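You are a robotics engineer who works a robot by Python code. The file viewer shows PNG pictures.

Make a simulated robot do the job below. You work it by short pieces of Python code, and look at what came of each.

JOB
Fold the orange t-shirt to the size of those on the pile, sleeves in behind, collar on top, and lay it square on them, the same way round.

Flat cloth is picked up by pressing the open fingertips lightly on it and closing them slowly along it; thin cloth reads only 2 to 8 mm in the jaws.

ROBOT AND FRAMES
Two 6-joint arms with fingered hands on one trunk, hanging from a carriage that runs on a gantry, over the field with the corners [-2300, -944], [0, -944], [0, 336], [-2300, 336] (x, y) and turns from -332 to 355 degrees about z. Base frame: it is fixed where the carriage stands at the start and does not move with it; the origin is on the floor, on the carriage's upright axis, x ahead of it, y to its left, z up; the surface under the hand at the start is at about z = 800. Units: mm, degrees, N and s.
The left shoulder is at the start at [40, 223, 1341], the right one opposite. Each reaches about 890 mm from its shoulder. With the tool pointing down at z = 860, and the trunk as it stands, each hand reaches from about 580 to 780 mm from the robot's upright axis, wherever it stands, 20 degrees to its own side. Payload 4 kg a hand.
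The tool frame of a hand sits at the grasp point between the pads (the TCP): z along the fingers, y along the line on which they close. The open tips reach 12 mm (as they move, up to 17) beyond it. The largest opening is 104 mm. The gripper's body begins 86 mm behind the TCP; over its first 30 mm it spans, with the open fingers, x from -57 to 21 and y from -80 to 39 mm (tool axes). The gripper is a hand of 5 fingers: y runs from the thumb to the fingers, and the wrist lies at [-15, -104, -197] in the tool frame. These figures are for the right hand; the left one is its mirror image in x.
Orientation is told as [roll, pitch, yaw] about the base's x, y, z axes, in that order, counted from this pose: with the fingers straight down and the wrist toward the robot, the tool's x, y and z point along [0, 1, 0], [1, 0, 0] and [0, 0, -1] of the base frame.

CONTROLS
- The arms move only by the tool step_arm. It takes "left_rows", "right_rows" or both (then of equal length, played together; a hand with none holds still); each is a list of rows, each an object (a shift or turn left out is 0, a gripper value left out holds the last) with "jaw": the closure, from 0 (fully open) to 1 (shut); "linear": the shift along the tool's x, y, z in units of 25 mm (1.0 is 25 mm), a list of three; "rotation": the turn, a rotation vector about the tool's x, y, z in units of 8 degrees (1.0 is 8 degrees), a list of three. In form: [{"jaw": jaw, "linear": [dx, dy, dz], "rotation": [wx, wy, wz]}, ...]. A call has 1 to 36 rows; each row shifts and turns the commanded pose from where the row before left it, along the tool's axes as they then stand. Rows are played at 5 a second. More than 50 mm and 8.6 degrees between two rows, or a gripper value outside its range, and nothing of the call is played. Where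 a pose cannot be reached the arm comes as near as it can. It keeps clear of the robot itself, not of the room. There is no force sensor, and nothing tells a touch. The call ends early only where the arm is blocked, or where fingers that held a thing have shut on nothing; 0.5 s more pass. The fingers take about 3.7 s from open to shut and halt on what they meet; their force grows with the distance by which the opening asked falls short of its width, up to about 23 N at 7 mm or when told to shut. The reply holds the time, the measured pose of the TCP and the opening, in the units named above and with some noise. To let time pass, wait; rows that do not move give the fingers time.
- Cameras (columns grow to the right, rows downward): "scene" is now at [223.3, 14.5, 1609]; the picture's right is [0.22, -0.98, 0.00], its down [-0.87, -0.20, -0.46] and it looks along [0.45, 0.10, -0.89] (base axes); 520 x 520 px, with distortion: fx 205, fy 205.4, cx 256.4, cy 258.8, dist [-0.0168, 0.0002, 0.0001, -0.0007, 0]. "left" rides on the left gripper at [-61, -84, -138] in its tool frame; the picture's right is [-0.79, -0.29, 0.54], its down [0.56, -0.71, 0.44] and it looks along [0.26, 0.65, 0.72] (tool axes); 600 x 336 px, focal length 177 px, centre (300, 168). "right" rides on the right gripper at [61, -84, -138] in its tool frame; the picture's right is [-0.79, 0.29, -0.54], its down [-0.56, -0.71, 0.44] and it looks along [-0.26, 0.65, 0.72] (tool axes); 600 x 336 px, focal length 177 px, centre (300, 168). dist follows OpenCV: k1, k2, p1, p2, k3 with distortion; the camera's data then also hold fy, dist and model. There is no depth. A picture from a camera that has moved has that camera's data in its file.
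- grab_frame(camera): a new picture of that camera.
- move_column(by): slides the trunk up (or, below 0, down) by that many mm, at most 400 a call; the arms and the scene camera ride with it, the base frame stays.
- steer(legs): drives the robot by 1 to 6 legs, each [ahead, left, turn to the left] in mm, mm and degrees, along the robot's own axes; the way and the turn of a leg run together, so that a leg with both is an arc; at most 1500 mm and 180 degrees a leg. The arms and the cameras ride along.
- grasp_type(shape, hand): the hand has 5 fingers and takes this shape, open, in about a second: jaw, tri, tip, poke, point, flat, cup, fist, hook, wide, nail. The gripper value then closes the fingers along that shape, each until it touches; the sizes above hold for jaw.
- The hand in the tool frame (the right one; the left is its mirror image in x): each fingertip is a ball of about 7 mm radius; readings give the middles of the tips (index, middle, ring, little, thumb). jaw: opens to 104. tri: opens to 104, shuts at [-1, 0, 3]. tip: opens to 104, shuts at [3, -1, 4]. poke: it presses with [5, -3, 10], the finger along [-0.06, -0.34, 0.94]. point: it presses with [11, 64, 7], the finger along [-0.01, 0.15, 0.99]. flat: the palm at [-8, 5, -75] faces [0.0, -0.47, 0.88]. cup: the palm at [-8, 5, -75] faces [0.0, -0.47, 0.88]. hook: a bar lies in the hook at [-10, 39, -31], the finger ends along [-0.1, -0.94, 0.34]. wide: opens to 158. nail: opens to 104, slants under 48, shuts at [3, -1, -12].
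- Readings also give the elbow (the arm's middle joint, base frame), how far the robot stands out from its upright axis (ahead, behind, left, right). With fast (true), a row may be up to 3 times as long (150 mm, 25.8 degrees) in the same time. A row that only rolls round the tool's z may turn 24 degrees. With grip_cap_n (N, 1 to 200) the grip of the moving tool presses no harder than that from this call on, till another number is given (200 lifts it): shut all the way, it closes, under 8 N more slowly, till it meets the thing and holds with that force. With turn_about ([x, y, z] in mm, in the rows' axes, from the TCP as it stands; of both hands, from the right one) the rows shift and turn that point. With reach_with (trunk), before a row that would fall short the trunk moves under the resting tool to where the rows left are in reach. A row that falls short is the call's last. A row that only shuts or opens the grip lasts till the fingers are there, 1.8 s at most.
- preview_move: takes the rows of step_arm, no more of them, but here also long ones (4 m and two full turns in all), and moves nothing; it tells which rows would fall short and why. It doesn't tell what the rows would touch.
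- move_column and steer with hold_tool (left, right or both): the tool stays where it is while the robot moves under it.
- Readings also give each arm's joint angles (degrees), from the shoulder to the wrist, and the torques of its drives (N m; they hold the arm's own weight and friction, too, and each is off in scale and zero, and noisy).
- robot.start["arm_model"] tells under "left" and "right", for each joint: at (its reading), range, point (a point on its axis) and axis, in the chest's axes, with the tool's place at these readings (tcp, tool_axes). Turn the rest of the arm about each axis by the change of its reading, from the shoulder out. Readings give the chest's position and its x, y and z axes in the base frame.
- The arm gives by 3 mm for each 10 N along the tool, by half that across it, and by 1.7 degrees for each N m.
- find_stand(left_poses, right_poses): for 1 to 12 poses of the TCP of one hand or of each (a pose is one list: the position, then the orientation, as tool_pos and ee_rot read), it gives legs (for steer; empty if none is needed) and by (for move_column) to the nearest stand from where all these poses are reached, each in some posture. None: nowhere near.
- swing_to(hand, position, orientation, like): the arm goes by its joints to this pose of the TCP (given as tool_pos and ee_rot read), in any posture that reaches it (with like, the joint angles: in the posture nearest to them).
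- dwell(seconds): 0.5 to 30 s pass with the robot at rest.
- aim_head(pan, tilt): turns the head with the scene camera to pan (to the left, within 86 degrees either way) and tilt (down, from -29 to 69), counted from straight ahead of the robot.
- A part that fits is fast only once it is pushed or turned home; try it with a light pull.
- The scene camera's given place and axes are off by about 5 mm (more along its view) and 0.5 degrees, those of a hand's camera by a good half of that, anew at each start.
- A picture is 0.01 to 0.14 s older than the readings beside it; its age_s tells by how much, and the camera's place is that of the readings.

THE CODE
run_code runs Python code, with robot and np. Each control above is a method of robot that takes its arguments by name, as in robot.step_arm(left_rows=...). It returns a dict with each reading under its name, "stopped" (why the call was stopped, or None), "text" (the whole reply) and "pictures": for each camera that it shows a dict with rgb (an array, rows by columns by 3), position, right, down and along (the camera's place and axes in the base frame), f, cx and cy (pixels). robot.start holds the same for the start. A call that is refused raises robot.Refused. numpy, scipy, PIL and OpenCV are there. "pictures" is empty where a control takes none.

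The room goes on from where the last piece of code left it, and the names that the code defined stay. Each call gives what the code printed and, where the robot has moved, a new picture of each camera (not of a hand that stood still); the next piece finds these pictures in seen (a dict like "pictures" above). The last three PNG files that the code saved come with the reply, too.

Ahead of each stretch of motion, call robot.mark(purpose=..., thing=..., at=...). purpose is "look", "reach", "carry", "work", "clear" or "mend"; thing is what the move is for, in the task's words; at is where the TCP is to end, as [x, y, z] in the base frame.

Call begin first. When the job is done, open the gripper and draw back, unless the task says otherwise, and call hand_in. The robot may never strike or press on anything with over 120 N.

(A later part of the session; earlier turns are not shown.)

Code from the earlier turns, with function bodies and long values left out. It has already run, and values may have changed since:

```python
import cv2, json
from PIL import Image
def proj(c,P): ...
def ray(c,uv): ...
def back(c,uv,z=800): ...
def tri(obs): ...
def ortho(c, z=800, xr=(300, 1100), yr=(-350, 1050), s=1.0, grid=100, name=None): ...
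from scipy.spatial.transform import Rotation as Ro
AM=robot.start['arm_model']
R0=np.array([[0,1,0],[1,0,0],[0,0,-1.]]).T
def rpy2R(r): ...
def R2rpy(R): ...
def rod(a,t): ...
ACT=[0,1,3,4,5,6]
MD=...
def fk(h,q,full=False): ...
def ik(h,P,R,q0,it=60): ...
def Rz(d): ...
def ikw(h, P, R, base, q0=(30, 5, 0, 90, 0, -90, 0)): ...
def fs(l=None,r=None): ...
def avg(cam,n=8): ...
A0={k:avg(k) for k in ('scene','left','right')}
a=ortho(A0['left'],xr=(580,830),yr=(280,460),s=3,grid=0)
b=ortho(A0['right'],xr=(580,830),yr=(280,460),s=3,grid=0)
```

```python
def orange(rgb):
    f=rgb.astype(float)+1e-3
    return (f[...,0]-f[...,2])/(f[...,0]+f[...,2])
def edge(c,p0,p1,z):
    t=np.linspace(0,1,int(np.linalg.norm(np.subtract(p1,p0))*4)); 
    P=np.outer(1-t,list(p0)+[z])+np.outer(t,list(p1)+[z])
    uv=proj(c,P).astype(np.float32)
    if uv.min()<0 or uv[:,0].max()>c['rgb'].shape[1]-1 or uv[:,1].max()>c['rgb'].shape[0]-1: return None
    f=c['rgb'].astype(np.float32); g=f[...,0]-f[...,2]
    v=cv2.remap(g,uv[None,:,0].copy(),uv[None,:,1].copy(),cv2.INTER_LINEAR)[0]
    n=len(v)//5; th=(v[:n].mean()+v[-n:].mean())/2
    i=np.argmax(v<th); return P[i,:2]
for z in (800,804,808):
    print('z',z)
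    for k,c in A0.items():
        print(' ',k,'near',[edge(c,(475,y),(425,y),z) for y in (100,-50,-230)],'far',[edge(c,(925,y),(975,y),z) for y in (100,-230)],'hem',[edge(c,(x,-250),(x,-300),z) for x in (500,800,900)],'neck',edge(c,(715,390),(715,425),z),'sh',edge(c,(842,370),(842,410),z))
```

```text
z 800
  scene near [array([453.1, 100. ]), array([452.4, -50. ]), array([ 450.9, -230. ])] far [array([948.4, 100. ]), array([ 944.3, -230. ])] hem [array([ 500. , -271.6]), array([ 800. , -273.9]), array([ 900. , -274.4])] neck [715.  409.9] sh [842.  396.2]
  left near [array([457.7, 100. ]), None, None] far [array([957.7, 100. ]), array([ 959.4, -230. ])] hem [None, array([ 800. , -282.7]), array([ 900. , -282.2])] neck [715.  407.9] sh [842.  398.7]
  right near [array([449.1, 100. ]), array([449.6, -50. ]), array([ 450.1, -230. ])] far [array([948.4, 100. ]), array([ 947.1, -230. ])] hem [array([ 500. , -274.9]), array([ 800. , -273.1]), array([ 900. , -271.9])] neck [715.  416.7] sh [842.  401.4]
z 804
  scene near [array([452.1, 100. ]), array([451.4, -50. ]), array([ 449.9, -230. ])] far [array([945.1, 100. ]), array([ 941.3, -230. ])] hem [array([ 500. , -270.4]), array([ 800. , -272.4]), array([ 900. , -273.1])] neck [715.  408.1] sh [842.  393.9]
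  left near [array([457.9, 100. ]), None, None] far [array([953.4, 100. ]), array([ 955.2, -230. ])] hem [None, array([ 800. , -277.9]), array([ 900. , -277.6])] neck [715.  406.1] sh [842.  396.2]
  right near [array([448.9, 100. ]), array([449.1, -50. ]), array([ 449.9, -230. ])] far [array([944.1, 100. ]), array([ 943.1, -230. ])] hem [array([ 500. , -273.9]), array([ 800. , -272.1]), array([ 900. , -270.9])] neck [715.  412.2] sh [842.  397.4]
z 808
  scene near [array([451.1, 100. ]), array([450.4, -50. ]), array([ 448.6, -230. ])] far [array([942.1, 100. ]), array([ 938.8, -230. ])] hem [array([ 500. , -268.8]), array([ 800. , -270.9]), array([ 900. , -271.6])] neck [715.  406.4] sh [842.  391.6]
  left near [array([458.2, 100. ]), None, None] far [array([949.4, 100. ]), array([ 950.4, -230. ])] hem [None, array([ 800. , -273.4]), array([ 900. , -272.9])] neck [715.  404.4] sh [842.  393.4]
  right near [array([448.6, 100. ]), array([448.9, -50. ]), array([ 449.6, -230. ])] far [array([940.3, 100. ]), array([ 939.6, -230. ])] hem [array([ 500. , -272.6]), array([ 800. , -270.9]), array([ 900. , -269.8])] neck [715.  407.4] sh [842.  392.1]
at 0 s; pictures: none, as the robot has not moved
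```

```python
CMD={h:[np.array(robot.start[h+'_tool_pos'],float),rpy2R(robot.start[h+'_ee_rot']),0.0] for h in ('left','right')}
LAST=robot.start
def show(o,keys=('tool_pos','ee_rot','gripper_width','joint angles','joint torques')):
    print('t',o['clock'],'stopped',o['stopped'],'base',o['robot x, y, heading'],'chest',o['chest position'])
    for h in ('left','right'):
        print(' ',h,*[o[h+'_'+k] for k in keys],'| cmd',CMD[h][0])
def sync(o,hands=('left','right')):
    for h in hands: CMD[h][0]=np.array(o[h+'_tool_pos'],float); CMD[h][1]=rpy2R(o[h+'_ee_rot'])
def mkrows(h,poses):
    P,R,j=CMD[h]; rows=[]
    for (p,r,jj) in poses:
        row={'linear':[float(v) for v in R.T@(p-P)/25],'rotation':[float(v) for v in np.degrees(Ro.from_matrix(R.T@r).as_rotvec())/8]}
        if jj is not None: row['jaw']=float(np.clip(jj,0,1))
        rows.append(row); P,R=p,r
    return rows
def seg(a,b,n,ease=False):
    # a,b=(P,R,jaw)
    out=[]; w=Ro.from_matrix(a[1].T@b[1]).as_rotvec()
    for i in range(1,n+1):
        t=i/n
        if ease: t=0.5*t+0.5*(3*t*t-2*t**3)
        out.append((a[0]+(np.array(b[0],float)-a[0])*t,a[1]@Ro.from_rotvec(w*t).as_matrix(),a[2]+(b[2]-a[2])*t))
    return out
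def path(h,wps,ease=False):
    # wps: (pos or None, rpy/R or None, jaw or None, n rows)
    cur=tuple(CMD[h]); out=[]
    for p,r,j,n in wps:
        R=cur[1] if r is None else (np.array(r) if np.ndim(r)==2 else rpy2R(r))
        b=(cur[0] if p is None else np.array(p,float),R,cur[2] if j is None else j)
        out+=seg(cur,b,n,ease); cur=b
    return out
def play(left=None,right=None,preview=False,**kw):
    global LAST
    a={}
    if left: a['left_rows']=mkrows('left',left)
    if right: a['right_rows']=mkrows('right',right)
    if preview: return robot.preview_move(**a)['text']
    o=robot.step_arm(**a,**kw); LAST=o
    if left: CMD['left']=list(left[-1])
    if right: CMD['right']=list(right[-1])
    if o['stopped']: print('STOPPED',o['text'][:600])
    return o
robot.mark(purpose='reach',thing='orange t-shirt, near fold line at the hem',at=[557,-243,900])
q,e,el=ikw('right',[557,-243,900],rpy2R([0,0,0]),(0,0,0,1340)); print(q,e)
o=robot.swing_to(hand='right',position=[557,-243,900],orientation=[0,0,0],like=[float(v) for v in q]); LAST=o
sync(o,['right']); show(o); print(o['text'])
```

```text
[ 14.3  -4.7   0.   96.7  -4.5 -74.   -0.6] 0.002405857461804089
t 5.3 stopped None base [2.9, -1.5, -0.2] chest [-0.3, -0.0, 1340.5]
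  left [557.6, 275.7, 1091.2] [-0.1, 0.0, 0.0] 103.6 [30.8, 1.2, 0.0, 112.0, 1.3, -105.8, 0.5] [16.17, 0.58, 0.69, 6.03, -0.38, 0.99, -0.06] | cmd [ 557.6  275.8 1091.3]
  right [556.8, -242.9, 900.2] [-0.2, -0.2, -0.1] 104.0 [14.2, -4.8, 0.0, 96.7, -4.8, -73.7, -0.6] [11.93, -0.8, 0.31, 7.18, -0.93, 0.8, 0.0] | cmd [ 556.8 -242.9  900.2]
clock: 5.3
left_tool_pos: [557.6, 275.7, 1091.2]
left_ee_rot: [-0.1, 0.0, 0.0]
left_gripper_width: 103.6
left_shape: jaw
left_fingertips: [[-11.0, 57.9, 3.4], [9.9, 59.1, 4.3], [30.7, 58.5, 0.7], [55.2, 55.5, -17.4], [0.7, -58.8, 1.7]]
left_joint angles: [30.8, 1.2, 0.0, 112.0, 1.3, -105.8, 0.5]
left_joint torques: [16.17, 0.58, 0.69, 6.03, -0.38, 0.99, -0.06]
left_elbow: [242.0, 230.0, 1061.0]
right_tool_pos: [556.8, -242.9, 900.2]
right_ee_rot: [-0.2, -0.2, -0.1]
right_gripper_width: 104.0
right_shape: jaw
right_fingertips: [[11.2, 58.1, 2.8], [-10.1, 58.4, 4.2], [-31.0, 58.9, -0.2], [-55.6, 55.3, -17.4], [-0.7, -58.5, 2.4]]
right_joint angles: [14.2, -4.8, 0.0, 96.7, -4.8, -73.7, -0.6]
right_joint torques: [11.93, -0.8, 0.31, 7.18, -0.93, 0.8, 0.0]
right_elbow: [153.0, -194.0, 1015.0]
trunk travel left (down, up): [-514.0, 286.0]
robot x, y, heading: [2.9, -1.5, -0.2]
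stands out: [630.0, 90.0, 340.0, 300.0]
chest position: [-0.3, -0.0, 1340.5]
chest axes: [[1.0, 0.0, 0.0], [0.0, 1.0, 0.0], [0.0, 0.0, 1.0]]
head pan, tilt: [12.8, 62.6]
at 5 s; pictures: scene, right
```

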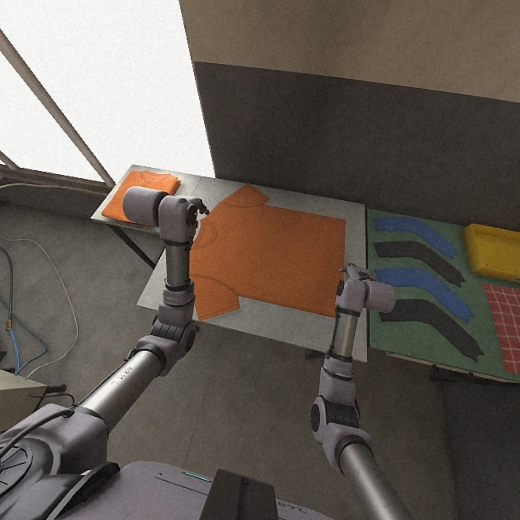

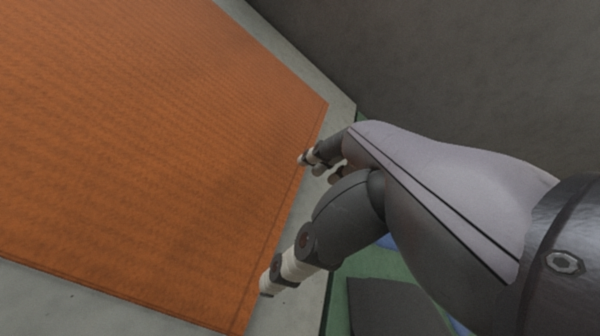

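```python
R1=avg('right',4)
robot.mark(purpose='reach',thing='orange t-shirt, near fold line at shoulder and hem',at=[557,360,812])
L=path('left',[([557,360,835],[0,0,0],0.42,10)],ease=True)
Rr=path('right',[([557,-241,835],[0,0,0],0.42,10)],ease=True)
print(play(L,Rr,preview=True))
o=play(L,Rr); show(o); print(o['left_fingertips'],o['right_fingertips'])
A1={k:avg(k,6) for k in ('scene','left','right')}
ortho(A1['scene'],z=831,xr=(640,1100),yr=(560,980),s=2,grid=50,name='a.png')
ortho(A1['left'],z=804,xr=(400,1000),yr=(-100,500),s=1.5,grid=50,name='b.png')
ortho(A1['right'],z=804,xr=(400,1000),yr=(-350,250),s=1.5,grid=50,name='c.png')
```

```text
every row is in reach
left fingertips at the last pose, as now bent (base frame): [[615.0, 349.0, 832.0], [616.0, 370.0, 831.0], [616.0, 391.0, 835.0], [612.0, 415.0, 853.0], [498.0, 360.0, 833.0]]
right fingertips at the last pose, as now bent (base frame): [[615.0, -230.0, 832.0], [616.0, -251.0, 831.0], [616.0, -272.0, 835.0], [612.0, -296.0, 852.0], [498.0, -241.0, 833.0]]
t 7.8 stopped None base [2.9, -1.5, -0.2] chest [-0.4, -0.0, 1340.5]
  left [556.0, 360.7, 834.3] [-0.1, 0.1, 0.0] 58.7 [12.8, 13.0, 0.0, 84.9, 13.7, -60.9, -1.3] [13.02, 3.42, 0.59, 8.34, -0.77, 1.08, -0.04] | cmd [557. 360. 835.]
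  right [556.6, -241.1, 834.3] [0.3, 0.0, -0.1] 59.7 [12.3, -4.2, 0.0, 87.0, -4.1, -62.3, 0.4] [11.78, -1.29, 0.2, 7.43, -0.98, 0.73, 0.03] | cmd [ 557. -241.  835.]
[[-8.7, 36.1, 4.0], [9.5, 37.1, 4.5], [29.4, 36.8, -0.1], [51.0, 38.1, -12.2], [-0.2, -35.2, 3.5]] [[9.0, 36.8, 4.2], [-10.4, 36.6, 3.7], [-29.6, 36.7, 0.5], [-50.3, 33.9, -9.7], [-0.3, -37.6, 2.6]]
at 8 s; pictures: scene, right, left, a.png, b.png, c.png
```

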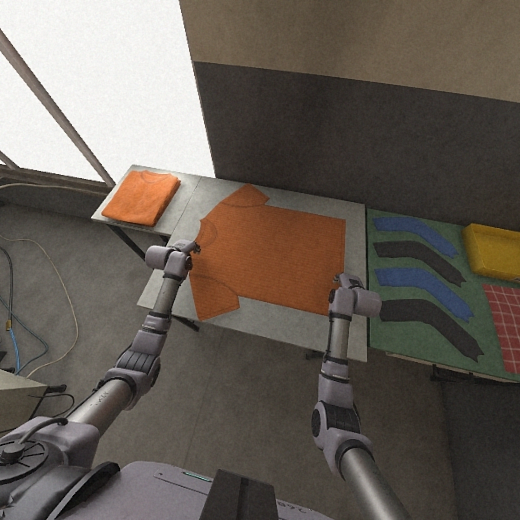

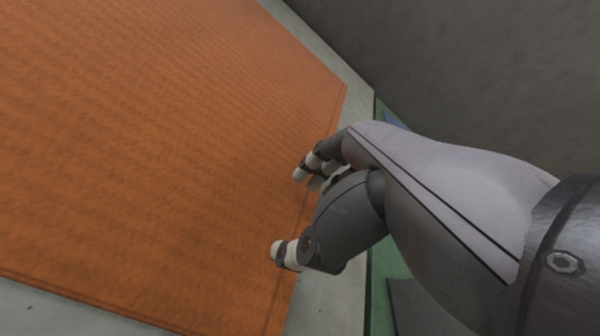

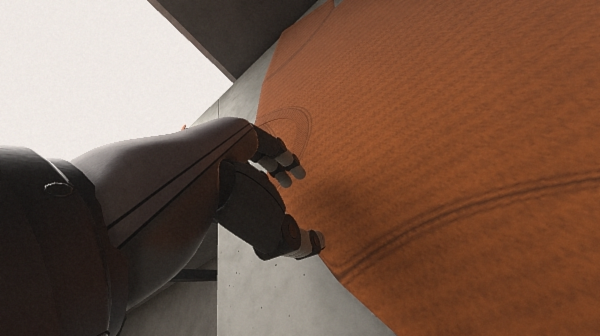

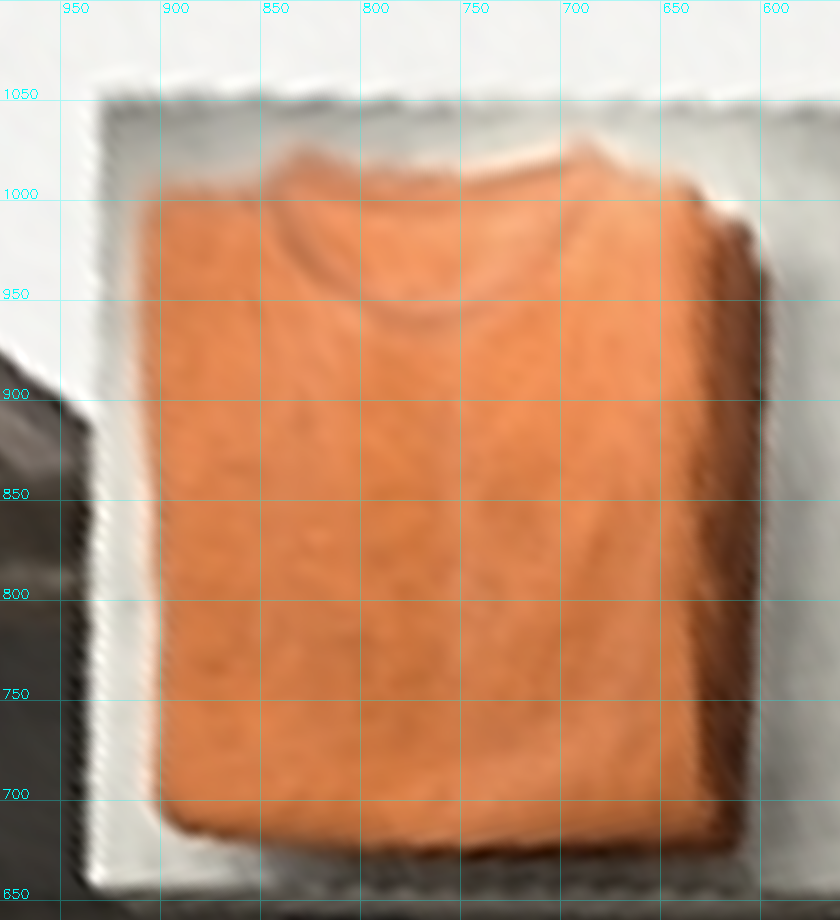

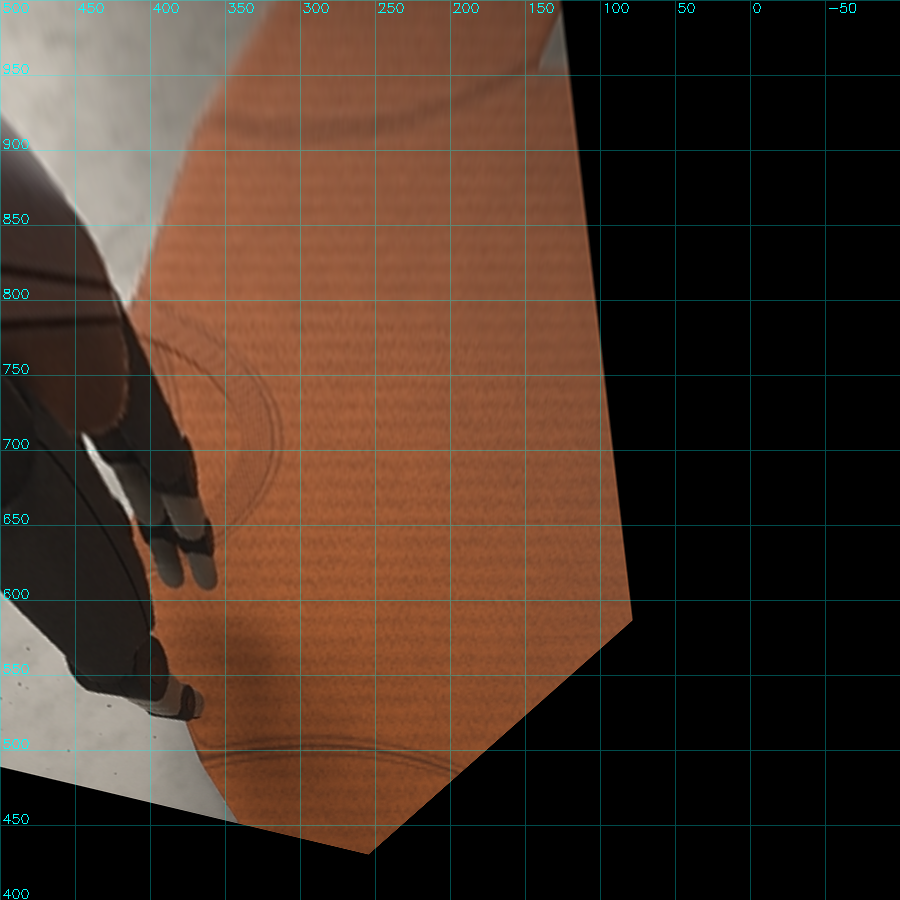

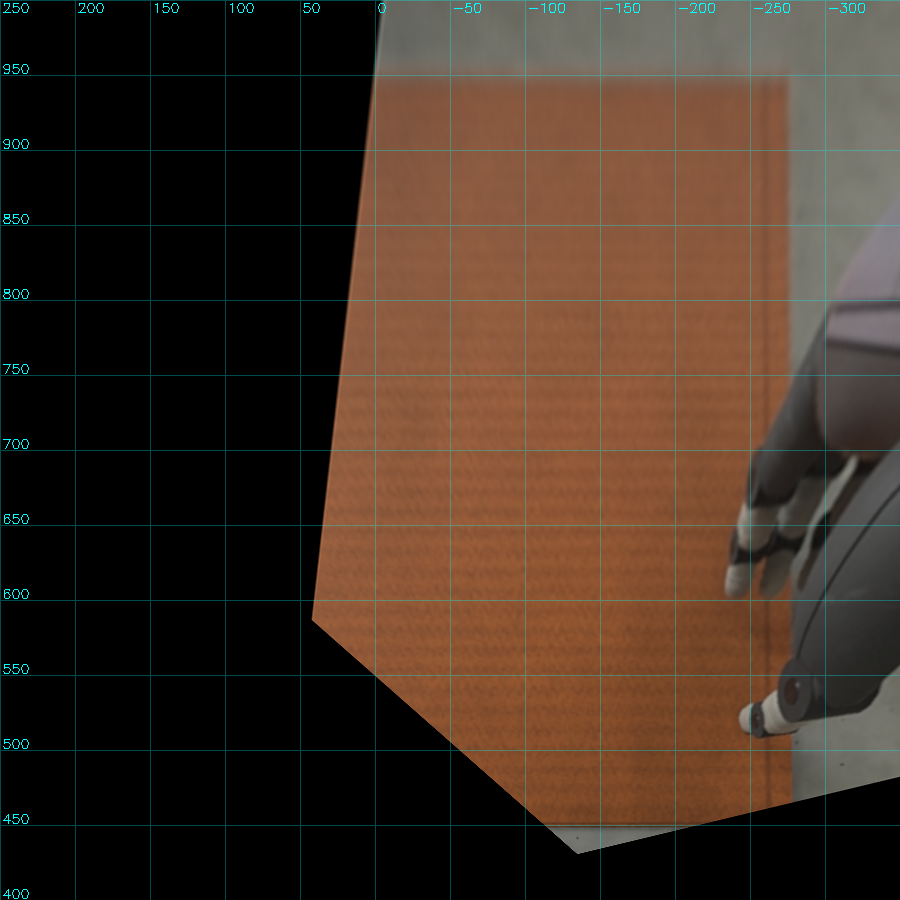

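```python
for z in (798,801,804,807):
    print('z',z)
    for k,c in (('r0',A0['right']),('r1',R1),('r2',A1['right'])):
        print(' ',k,'near',[edge(c,(465,y),(438,y),z) for y in (-140,)],'hem',[edge(c,(x,-258),(x,-288),z) for x in (480,750,850)])
    for k,c in (('l0',A0['left']),('l2',A1['left'])):
        print(' ',k,'sh',[edge(c,(x,y-15),(x,y+15),z) for x,y in ((470,353),(485,362),(850,393))])
Image.fromarray(A1['left']['rgb'][80:200,230:350]).resize((1080,1080),Image.BICUBIC).save('a.png')
Image.fromarray(A1['right']['rgb'][230:336,0:330]).resize((1320,424),Image.BICUBIC).save('b.png')
```

```text
z 798
  r0 near [array([ 449.9, -140. ])] hem [array([ 480. , -276.2]), array([ 750. , -273.9]), array([ 850. , -272.9])]
  r1 near [array([ 448.6, -140. ])] hem [array([ 480. , -279.2]), array([ 750. , -270.6]), array([ 850. , -277.4])]
  r2 near [array([ 448.1, -140. ])] hem [array([ 480. , -281.2]), array([ 750. , -278.9]), array([ 850. , -279.7])]
  l0 sh [array([470. , 354.6]), array([485. , 364.1]), array([850. , 397.2])]
  l2 sh [array([470. , 354.6]), array([485. , 364.4]), array([850. , 400.2])]
z 801
  r0 near [array([ 449.6, -140. ])] hem [array([ 480. , -275.4]), array([ 750. , -272.9]), array([ 850. , -271.9])]
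  r1 near [array([ 448.9, -140. ])] hem [array([ 480. , -278.2]), array([ 750. , -271.6]), array([ 850. , -275.9])]
  r2 near [array([ 448.6, -140. ])] hem [array([ 480. , -279.7]), array([ 750. , -278.4]), array([ 850. , -277.9])]
  l0 sh [array([470. , 353.6]), array([485. , 363.1]), array([850. , 395.4])]
  l2 sh [array([470. , 353.6]), array([485. , 363.4]), array([850. , 396.9])]
z 804
  r0 near [array([ 449.4, -140. ])] hem [array([ 480. , -274.4]), array([ 750. , -272.1]), array([ 850. , -271.1])]
  r1 near [array([ 449.4, -140. ])] hem [array([ 480. , -276.9]), array([ 750. , -272.1]), array([ 850. , -274.9])]
  r2 near [array([ 448.9, -140. ])] hem [array([ 480. , -277.9]), array([ 750. , -276.9]), array([ 850. , -276.2])]
  l0 sh [array([470. , 352.6]), array([485. , 362.1]), array([850. , 393.4])]
  l2 sh [array([470. , 352.6]), array([485. , 362.4]), array([850. , 392.9])]
z 807
  r0 near [array([ 449.1, -140. ])] hem [array([ 480. , -273.6]), array([ 750. , -271.6]), array([ 850. , -270.4])]
  r1 near [array([ 449.6, -140. ])] hem [array([ 480. , -275.6]), array([ 750. , -272.4]), array([ 850. , -273.6])]
  r2 near [array([ 449.4, -140. ])] hem [array([ 480. , -276.2]), array([ 750. , -275.1]), array([ 850. , -274.4])]
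  l0 sh [array([470. , 351.6]), array([485. , 361.1]), array([850. , 391.4])]
  l2 sh [array([470. , 351.9]), array([485. , 361.4]), array([850. , 389.3])]
at 8 s; pictures: a.png, b.png
```

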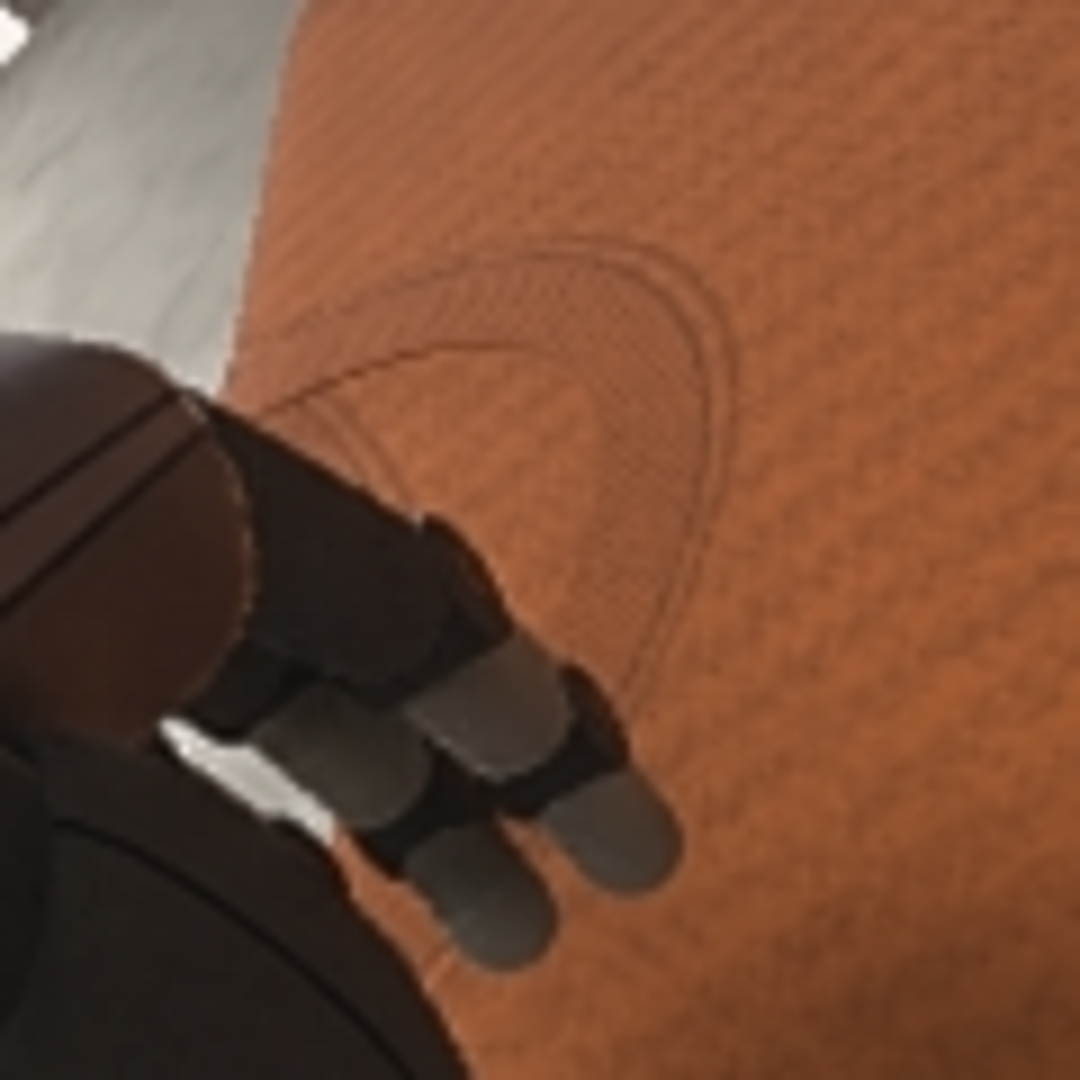

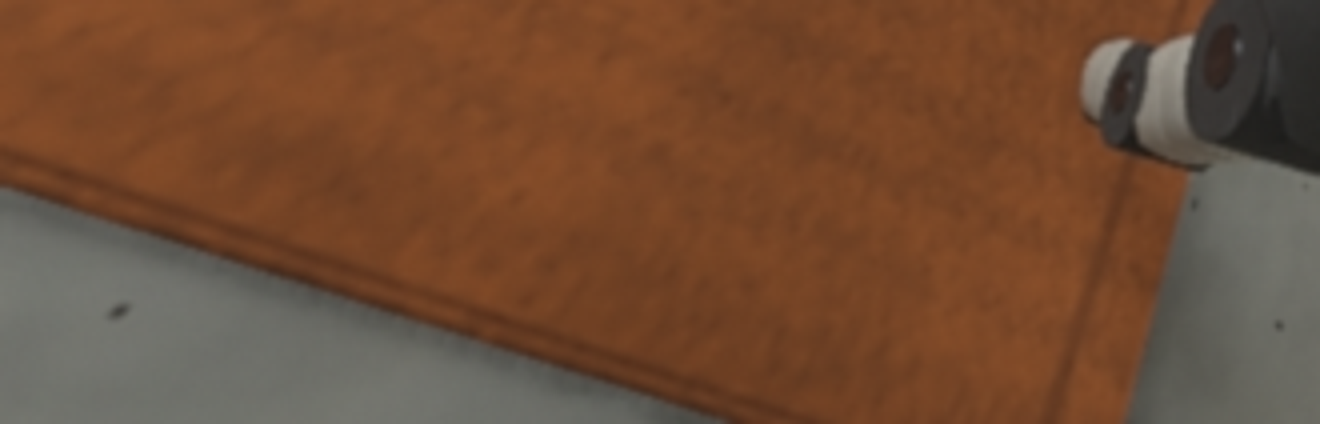

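```python
L=path('left',[([557,359,819],None,None,3),([557,359,813.5],None,None,3)])
Rr=path('right',[([557,-246,819],None,None,3),([557,-246,813.5],None,None,3)])
o=play(L,Rr); show(o); print(o['left_fingertips'],o['right_fingertips'])
```

```text
t 9.3 stopped None base [2.9, -1.5, -0.2] chest [-0.2, -0.0, 1340.5]
  left [556.9, 359.5, 813.9] [-0.1, 0.0, 0.0] 61.4 [12.9, 12.2, 0.0, 81.1, 13.4, -57.3, -2.2] [13.48, 3.66, 0.63, 8.11, -0.69, 1.08, -0.11] | cmd [557.  359.  813.5]
  right [557.4, -246.1, 813.9] [0.3, 0.0, -0.1] 60.1 [12.2, -3.3, 0.0, 83.3, -3.3, -58.5, 0.6] [11.1, -0.68, 0.14, 7.2, -0.97, 0.72, 0.03] | cmd [ 557.  -246.   813.5]
[[-8.8, 37.3, 4.3], [9.5, 37.1, 4.5], [29.4, 36.8, -0.1], [51.0, 38.1, -12.2], [-0.3, -37.2, 2.8]] [[9.0, 36.8, 4.2], [-10.4, 36.6, 3.7], [-29.6, 36.7, 0.5], [-50.3, 33.9, -9.7], [0.4, -38.2, 2.5]]
at 9 s; pictures: scene, right, left
```

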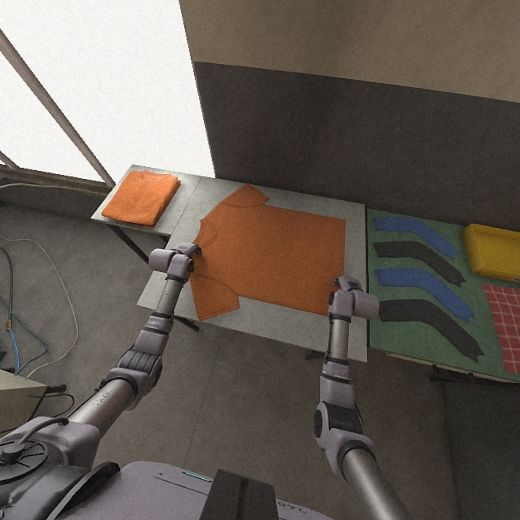

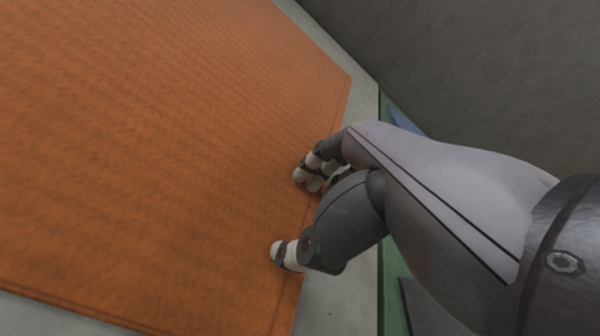

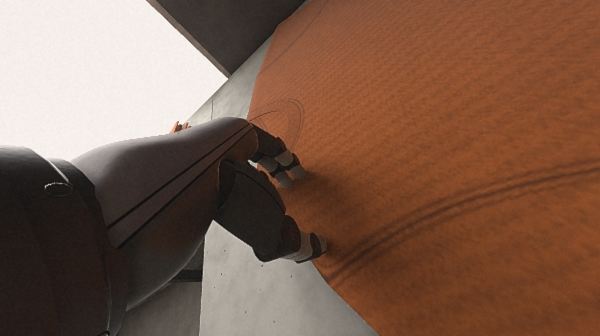

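```python
L=path('left',[([557,359,811.5],None,None,2),(None,None,1.0,14),(None,None,1.0,2)])
Rr=path('right',[([557,-246,811.5],None,None,2),(None,None,1.0,14),(None,None,1.0,2)])
o=play(L,Rr); show(o); print(o['left_fingertips'],o['right_fingertips'])
def hands(name='a.png',s=2,crop=None):
    ims=[]
    for k in ('left','right'):
        im=robot.grab_frame(camera=k)['pictures'][k]['rgb']
        ims.append(cv2.resize(im,None,fx=s,fy=s,interpolation=cv2.INTER_CUBIC))
    Image.fromarray(np.vstack(ims)).save(name)
hands()
```

```text
t 14.3 stopped None base [2.9, -1.5, -0.2] chest [0.1, -0.0, 1340.5]
  left [557.5, 359.1, 813.0] [-0.1, -0.1, 0.0] 9.6 [12.9, 12.1, 0.0, 80.9, 13.4, -57.0, -2.3] [11.99, 4.25, 1.04, 7.3, -0.73, 0.57, -0.12] | cmd [557.  359.  811.5]
  right [557.6, -246.3, 812.9] [0.3, -0.2, -0.1] 8.9 [12.1, -3.3, 0.0, 83.2, -3.3, -58.2, 0.6] [10.19, -0.25, 0.17, 5.91, -0.85, 0.21, 0.0] | cmd [ 557.  -246.   811.5]
[[-6.9, 12.7, 3.2], [10.3, 12.8, 2.9], [27.2, 10.6, 1.2], [44.9, 10.6, -12.3], [-1.4, -2.2, -1.1]] [[7.1, 13.7, 3.2], [-10.0, 11.1, 2.7], [-26.5, 8.5, 0.9], [-44.7, 8.4, -12.3], [1.4, 1.0, -1.2]]
at 14 s; pictures: scene, right, left, a.png
```

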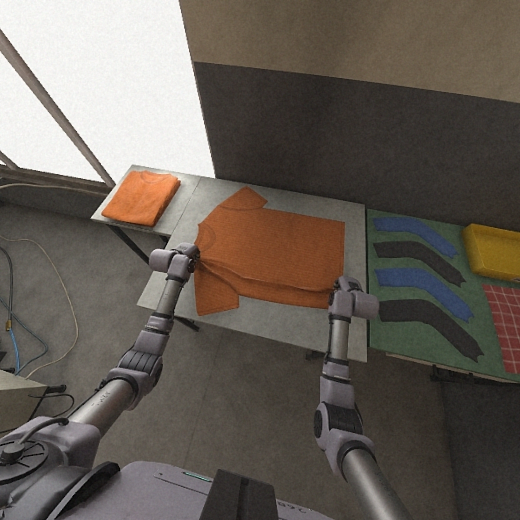

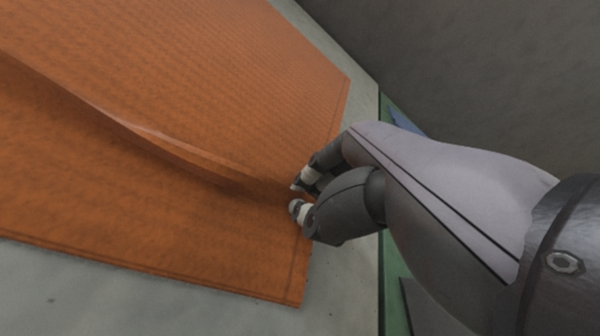

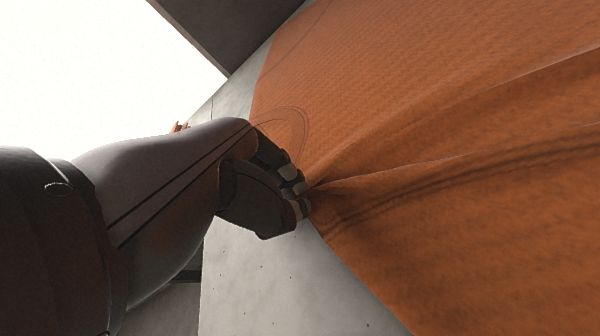

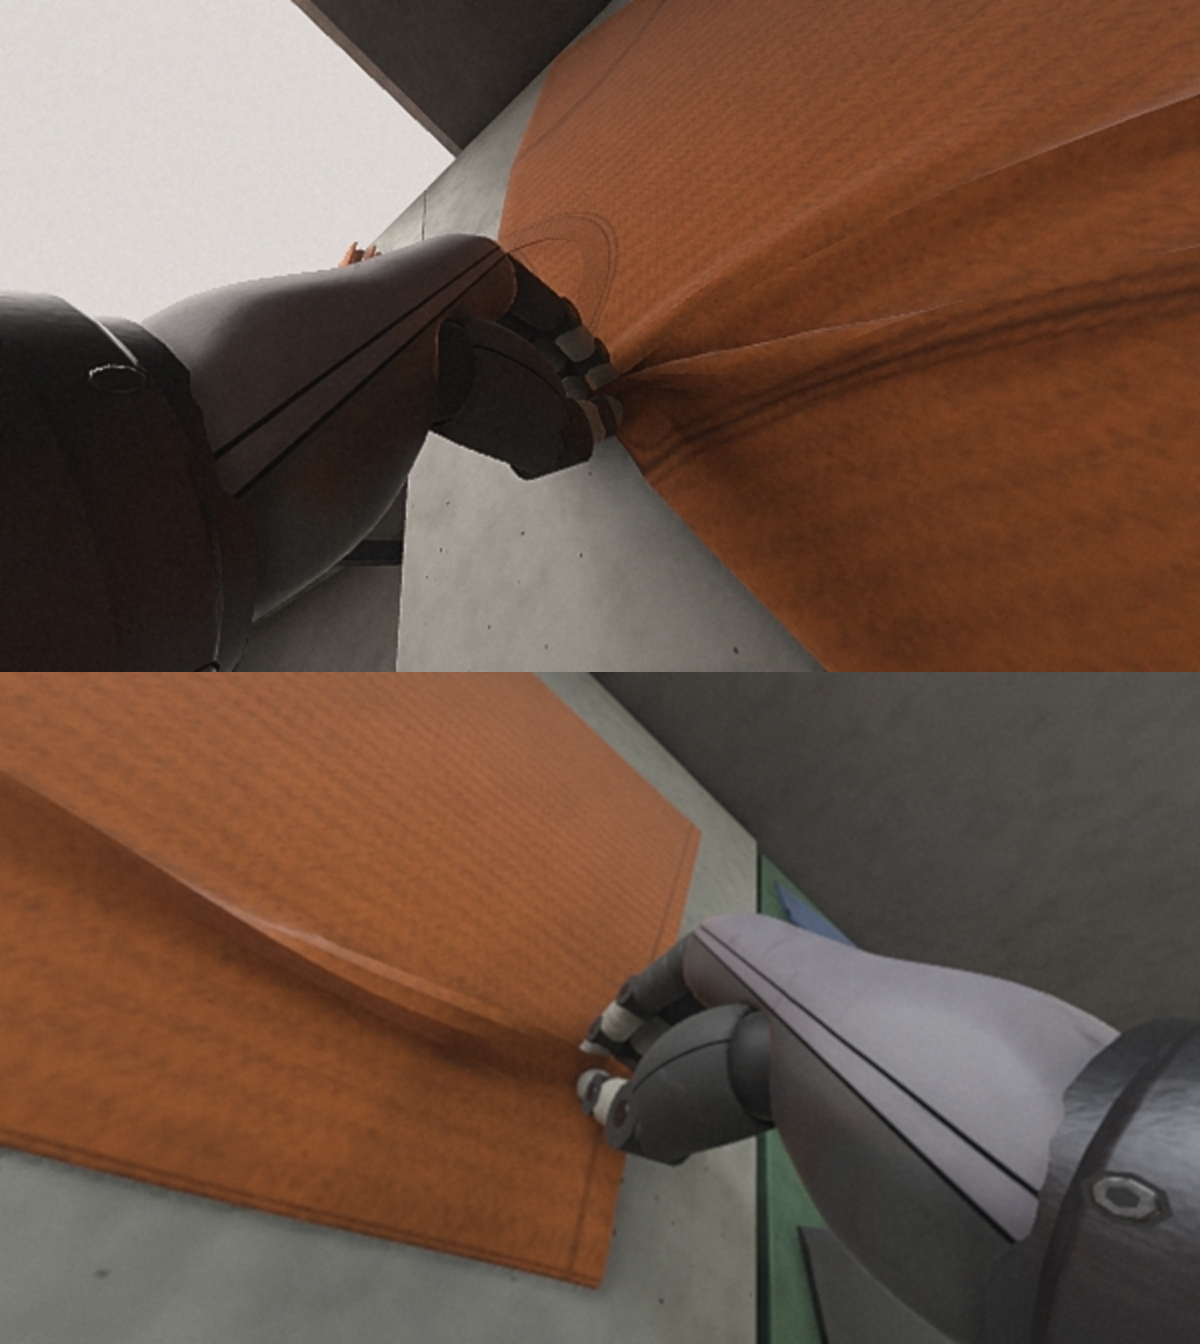

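```python
c=avg('scene',4); ortho(c,z=804,xr=(300,1100),yr=(-350,550),s=1,name='b.png')
robot.mark(purpose='work',thing='orange t-shirt, lift the near fold line',at=[620,362,1070])
L=path('left',[([562,361,850],None,None,3),([625,363,1070],None,None,11)])
Rr=path('right',[([562,-248,850],None,None,3),([625,-250,1070],None,None,11)])
print(play(L,Rr,preview=True)[:200])
o=play(L,Rr); show(o)
hands()
def zoom(name='c.png',box=(130,390,70,400),s=4,n=4):
    c=avg('scene',n); im=c['rgb'][box[0]:box[1],box[2]:box[3]]
    Image.fromarray(cv2.resize(im,None,fx=s,fy=s,interpolation=cv2.INTER_CUBIC)).save(name); return c
zoom();
```

```text
every row is in reach
left fingertips at the last pose, as now bent (base frame): [[638.0, 356.0, 1066.0], [638.0, 373.0, 1066.0], [635.0, 390.0, 1069.0], [634.0, 408.0, 1082.0], [622.0, 362.0, 1070.0
t 17.6 stopped None base [2.9, -1.5, -0.2] chest [-0.5, -0.0, 1340.4]
  left [624.5, 363.0, 1069.8] [-0.1, 0.1, 0.0] 8.2 [36.8, 15.0, 0.0, 92.9, 15.1, -92.6, 0.8] [18.2, 3.59, 0.62, 7.11, -0.83, 1.12, -0.13] | cmd [ 625.  363. 1070.]
  right [625.7, -250.9, 1069.9] [0.3, 0.0, -0.1] 8.6 [37.0, -3.1, 0.0, 94.7, -2.9, -94.7, 0.0] [17.27, 0.44, 0.25, 5.9, -0.85, 0.66, 0.02] | cmd [ 625. -250. 1070.]
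at 18 s; pictures: scene, right, left, b.png, a.png, c.png
```

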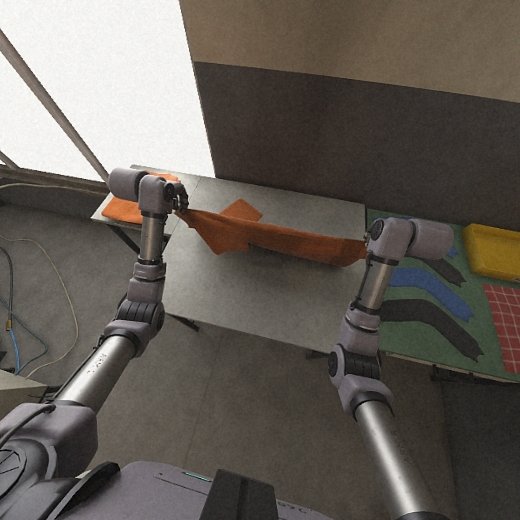

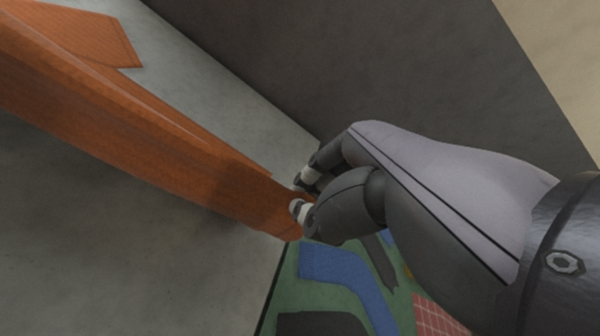

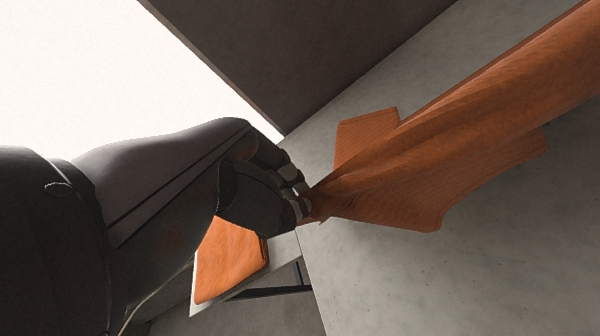

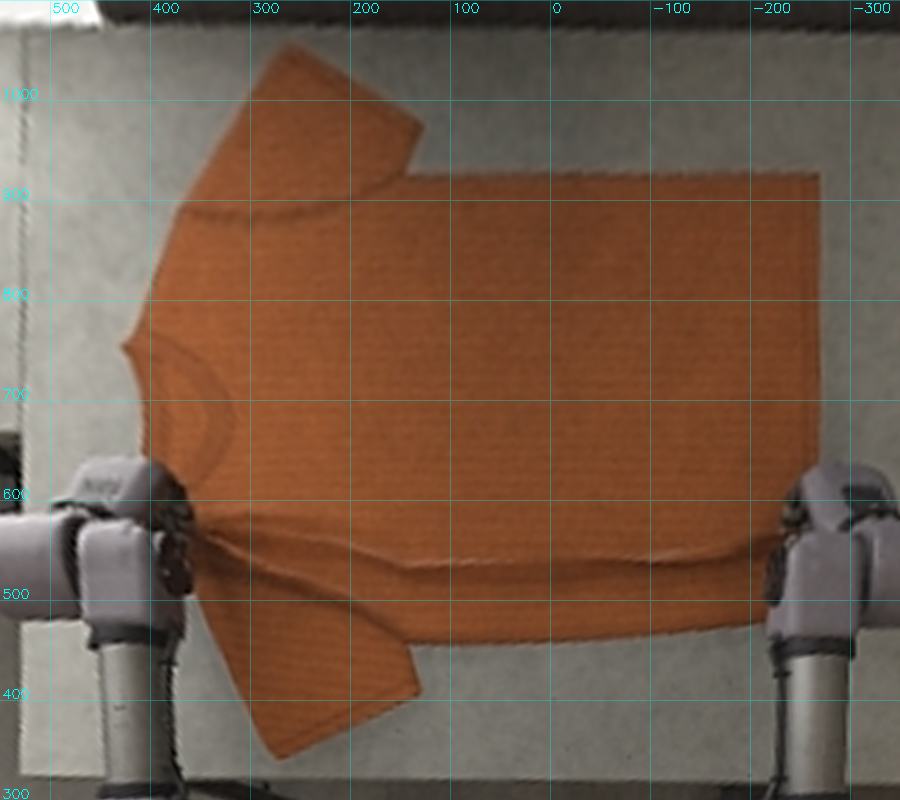

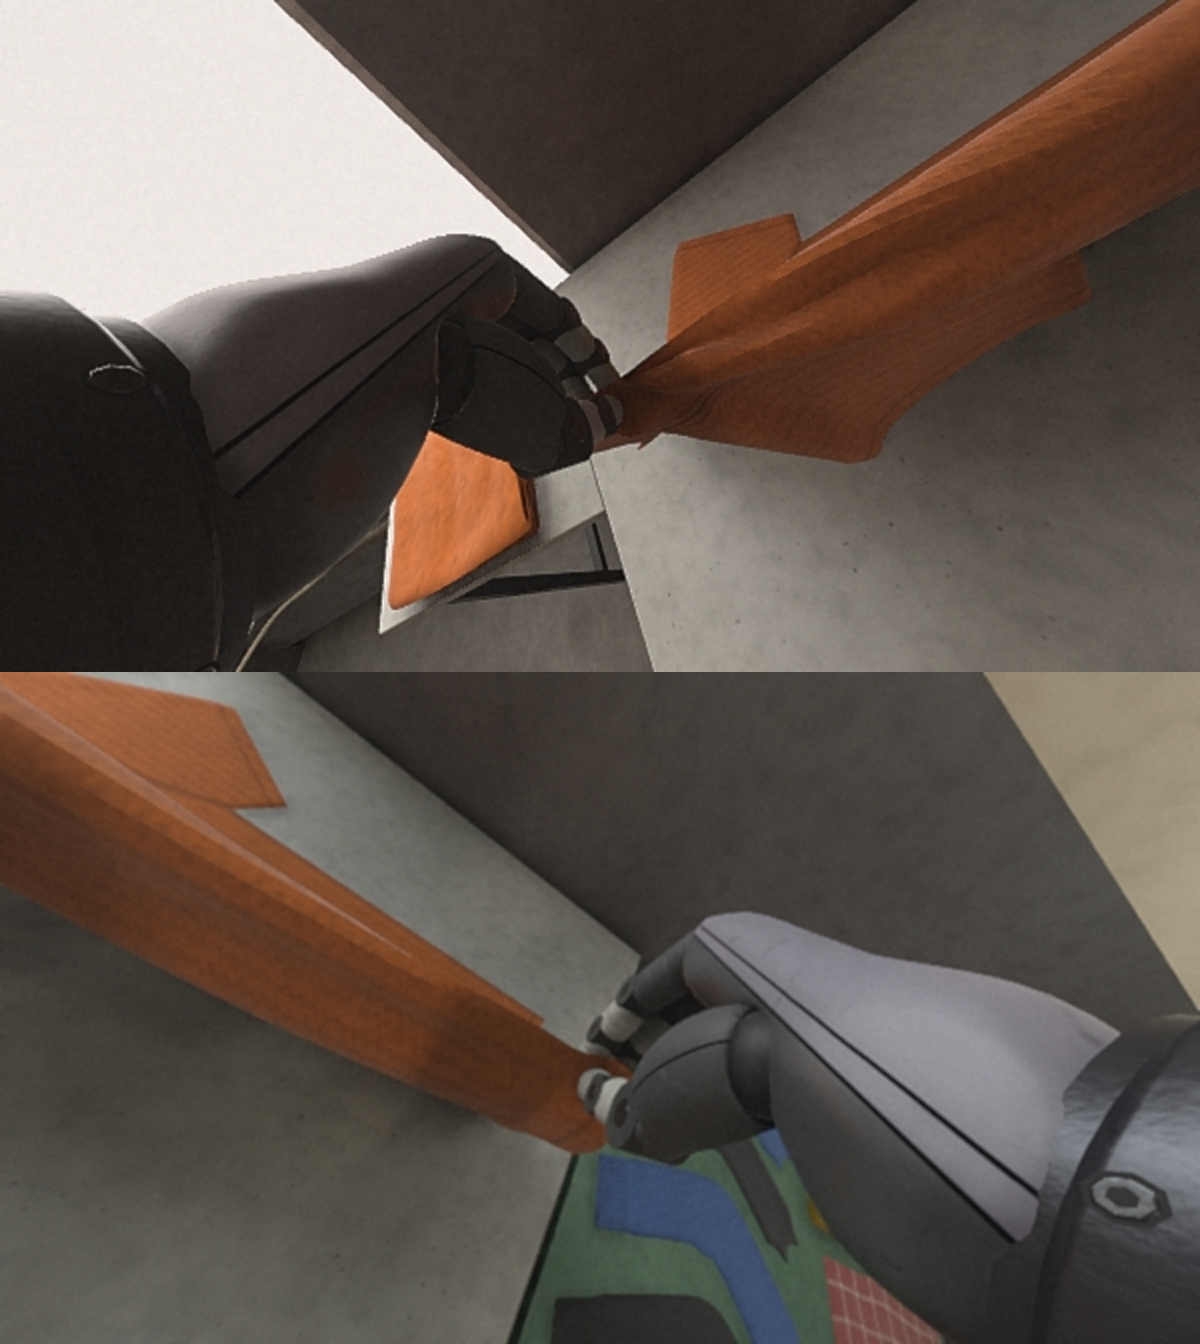

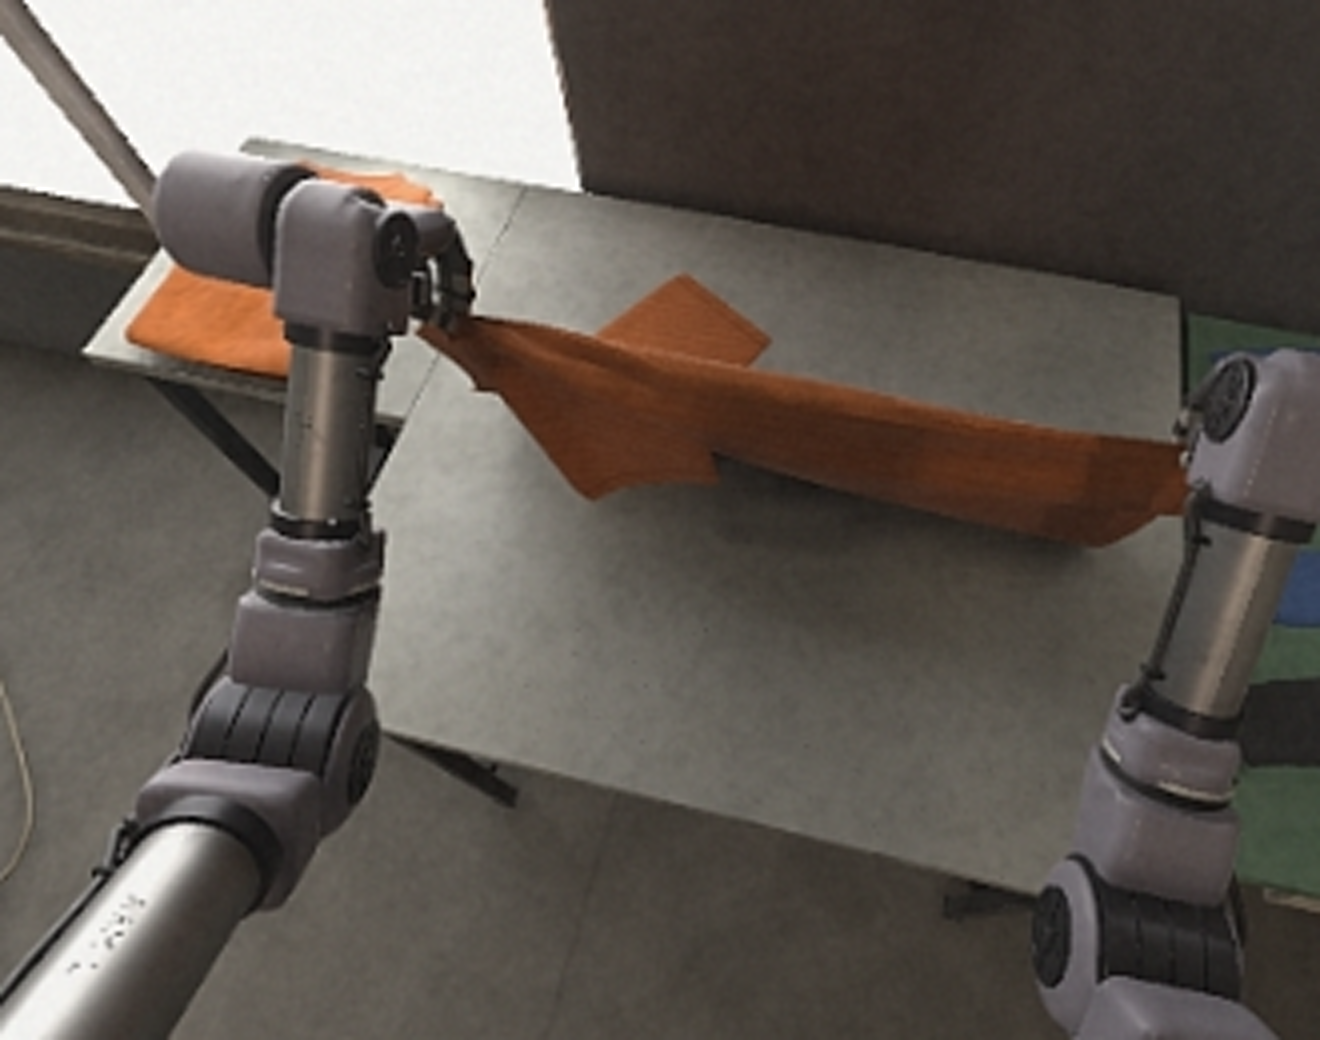

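```python
A2={k:avg(k,4) for k in ('scene','left','right')}
def Z(u,v,box=(130,390,70,400),s=4): return ((u+0.5)/s-0.5+box[2],(v+0.5)/s-0.5+box[0])
print('tip',tri([(A2['scene'],Z(592,499)),(A2['left'],(432,230.5))]))
print('corner',tri([(A2['scene'],Z(716,484)),(A2['left'],(544,150))]))
print('far tip',tri([(A2['scene'],Z(683,274)),(A2['left'],(340,121)),(A2['right'],(117,17))]))
print('far corner',tri([(A2['scene'],Z(771,336)),(A2['left'],(396,107)),(A2['right'],(143,66.5))]))
# pile corner
print('pile NL',tri([(A2['scene'],Z(128,336)),(A2['left'],(196,303))]))
Image.fromarray(cv2.resize(A2['left']['rgb'][200:330,170:320],None,fx=7,fy=7,interpolation=cv2.INTER_CUBIC)).save('a.png')
```

```text
tip (array([591.4, 265. , 851.3]), [array([ 0.1, -0.1]), array([-0. ,  0.5])])
corner (array([601. , 128.8, 925.7]), [array([ 0.5, -0.9]), array([1.6, 3.4])])
far tip (array([957.1, 265. , 811.9]), [array([ 0.3, -0.6]), array([0.3, 0.6]), array([-0.6,  0.1])])
far corner (array([880.1, 134. , 807.9]), [array([-0.2,  0.2]), array([0.2, 0.1]), array([ 0.6, -0.5])])
pile NL (array([683.1, 882. , 839.1]), [array([0.3, 0.6]), array([-0.9, -0.6])])
at 19 s; pictures: a.png
```

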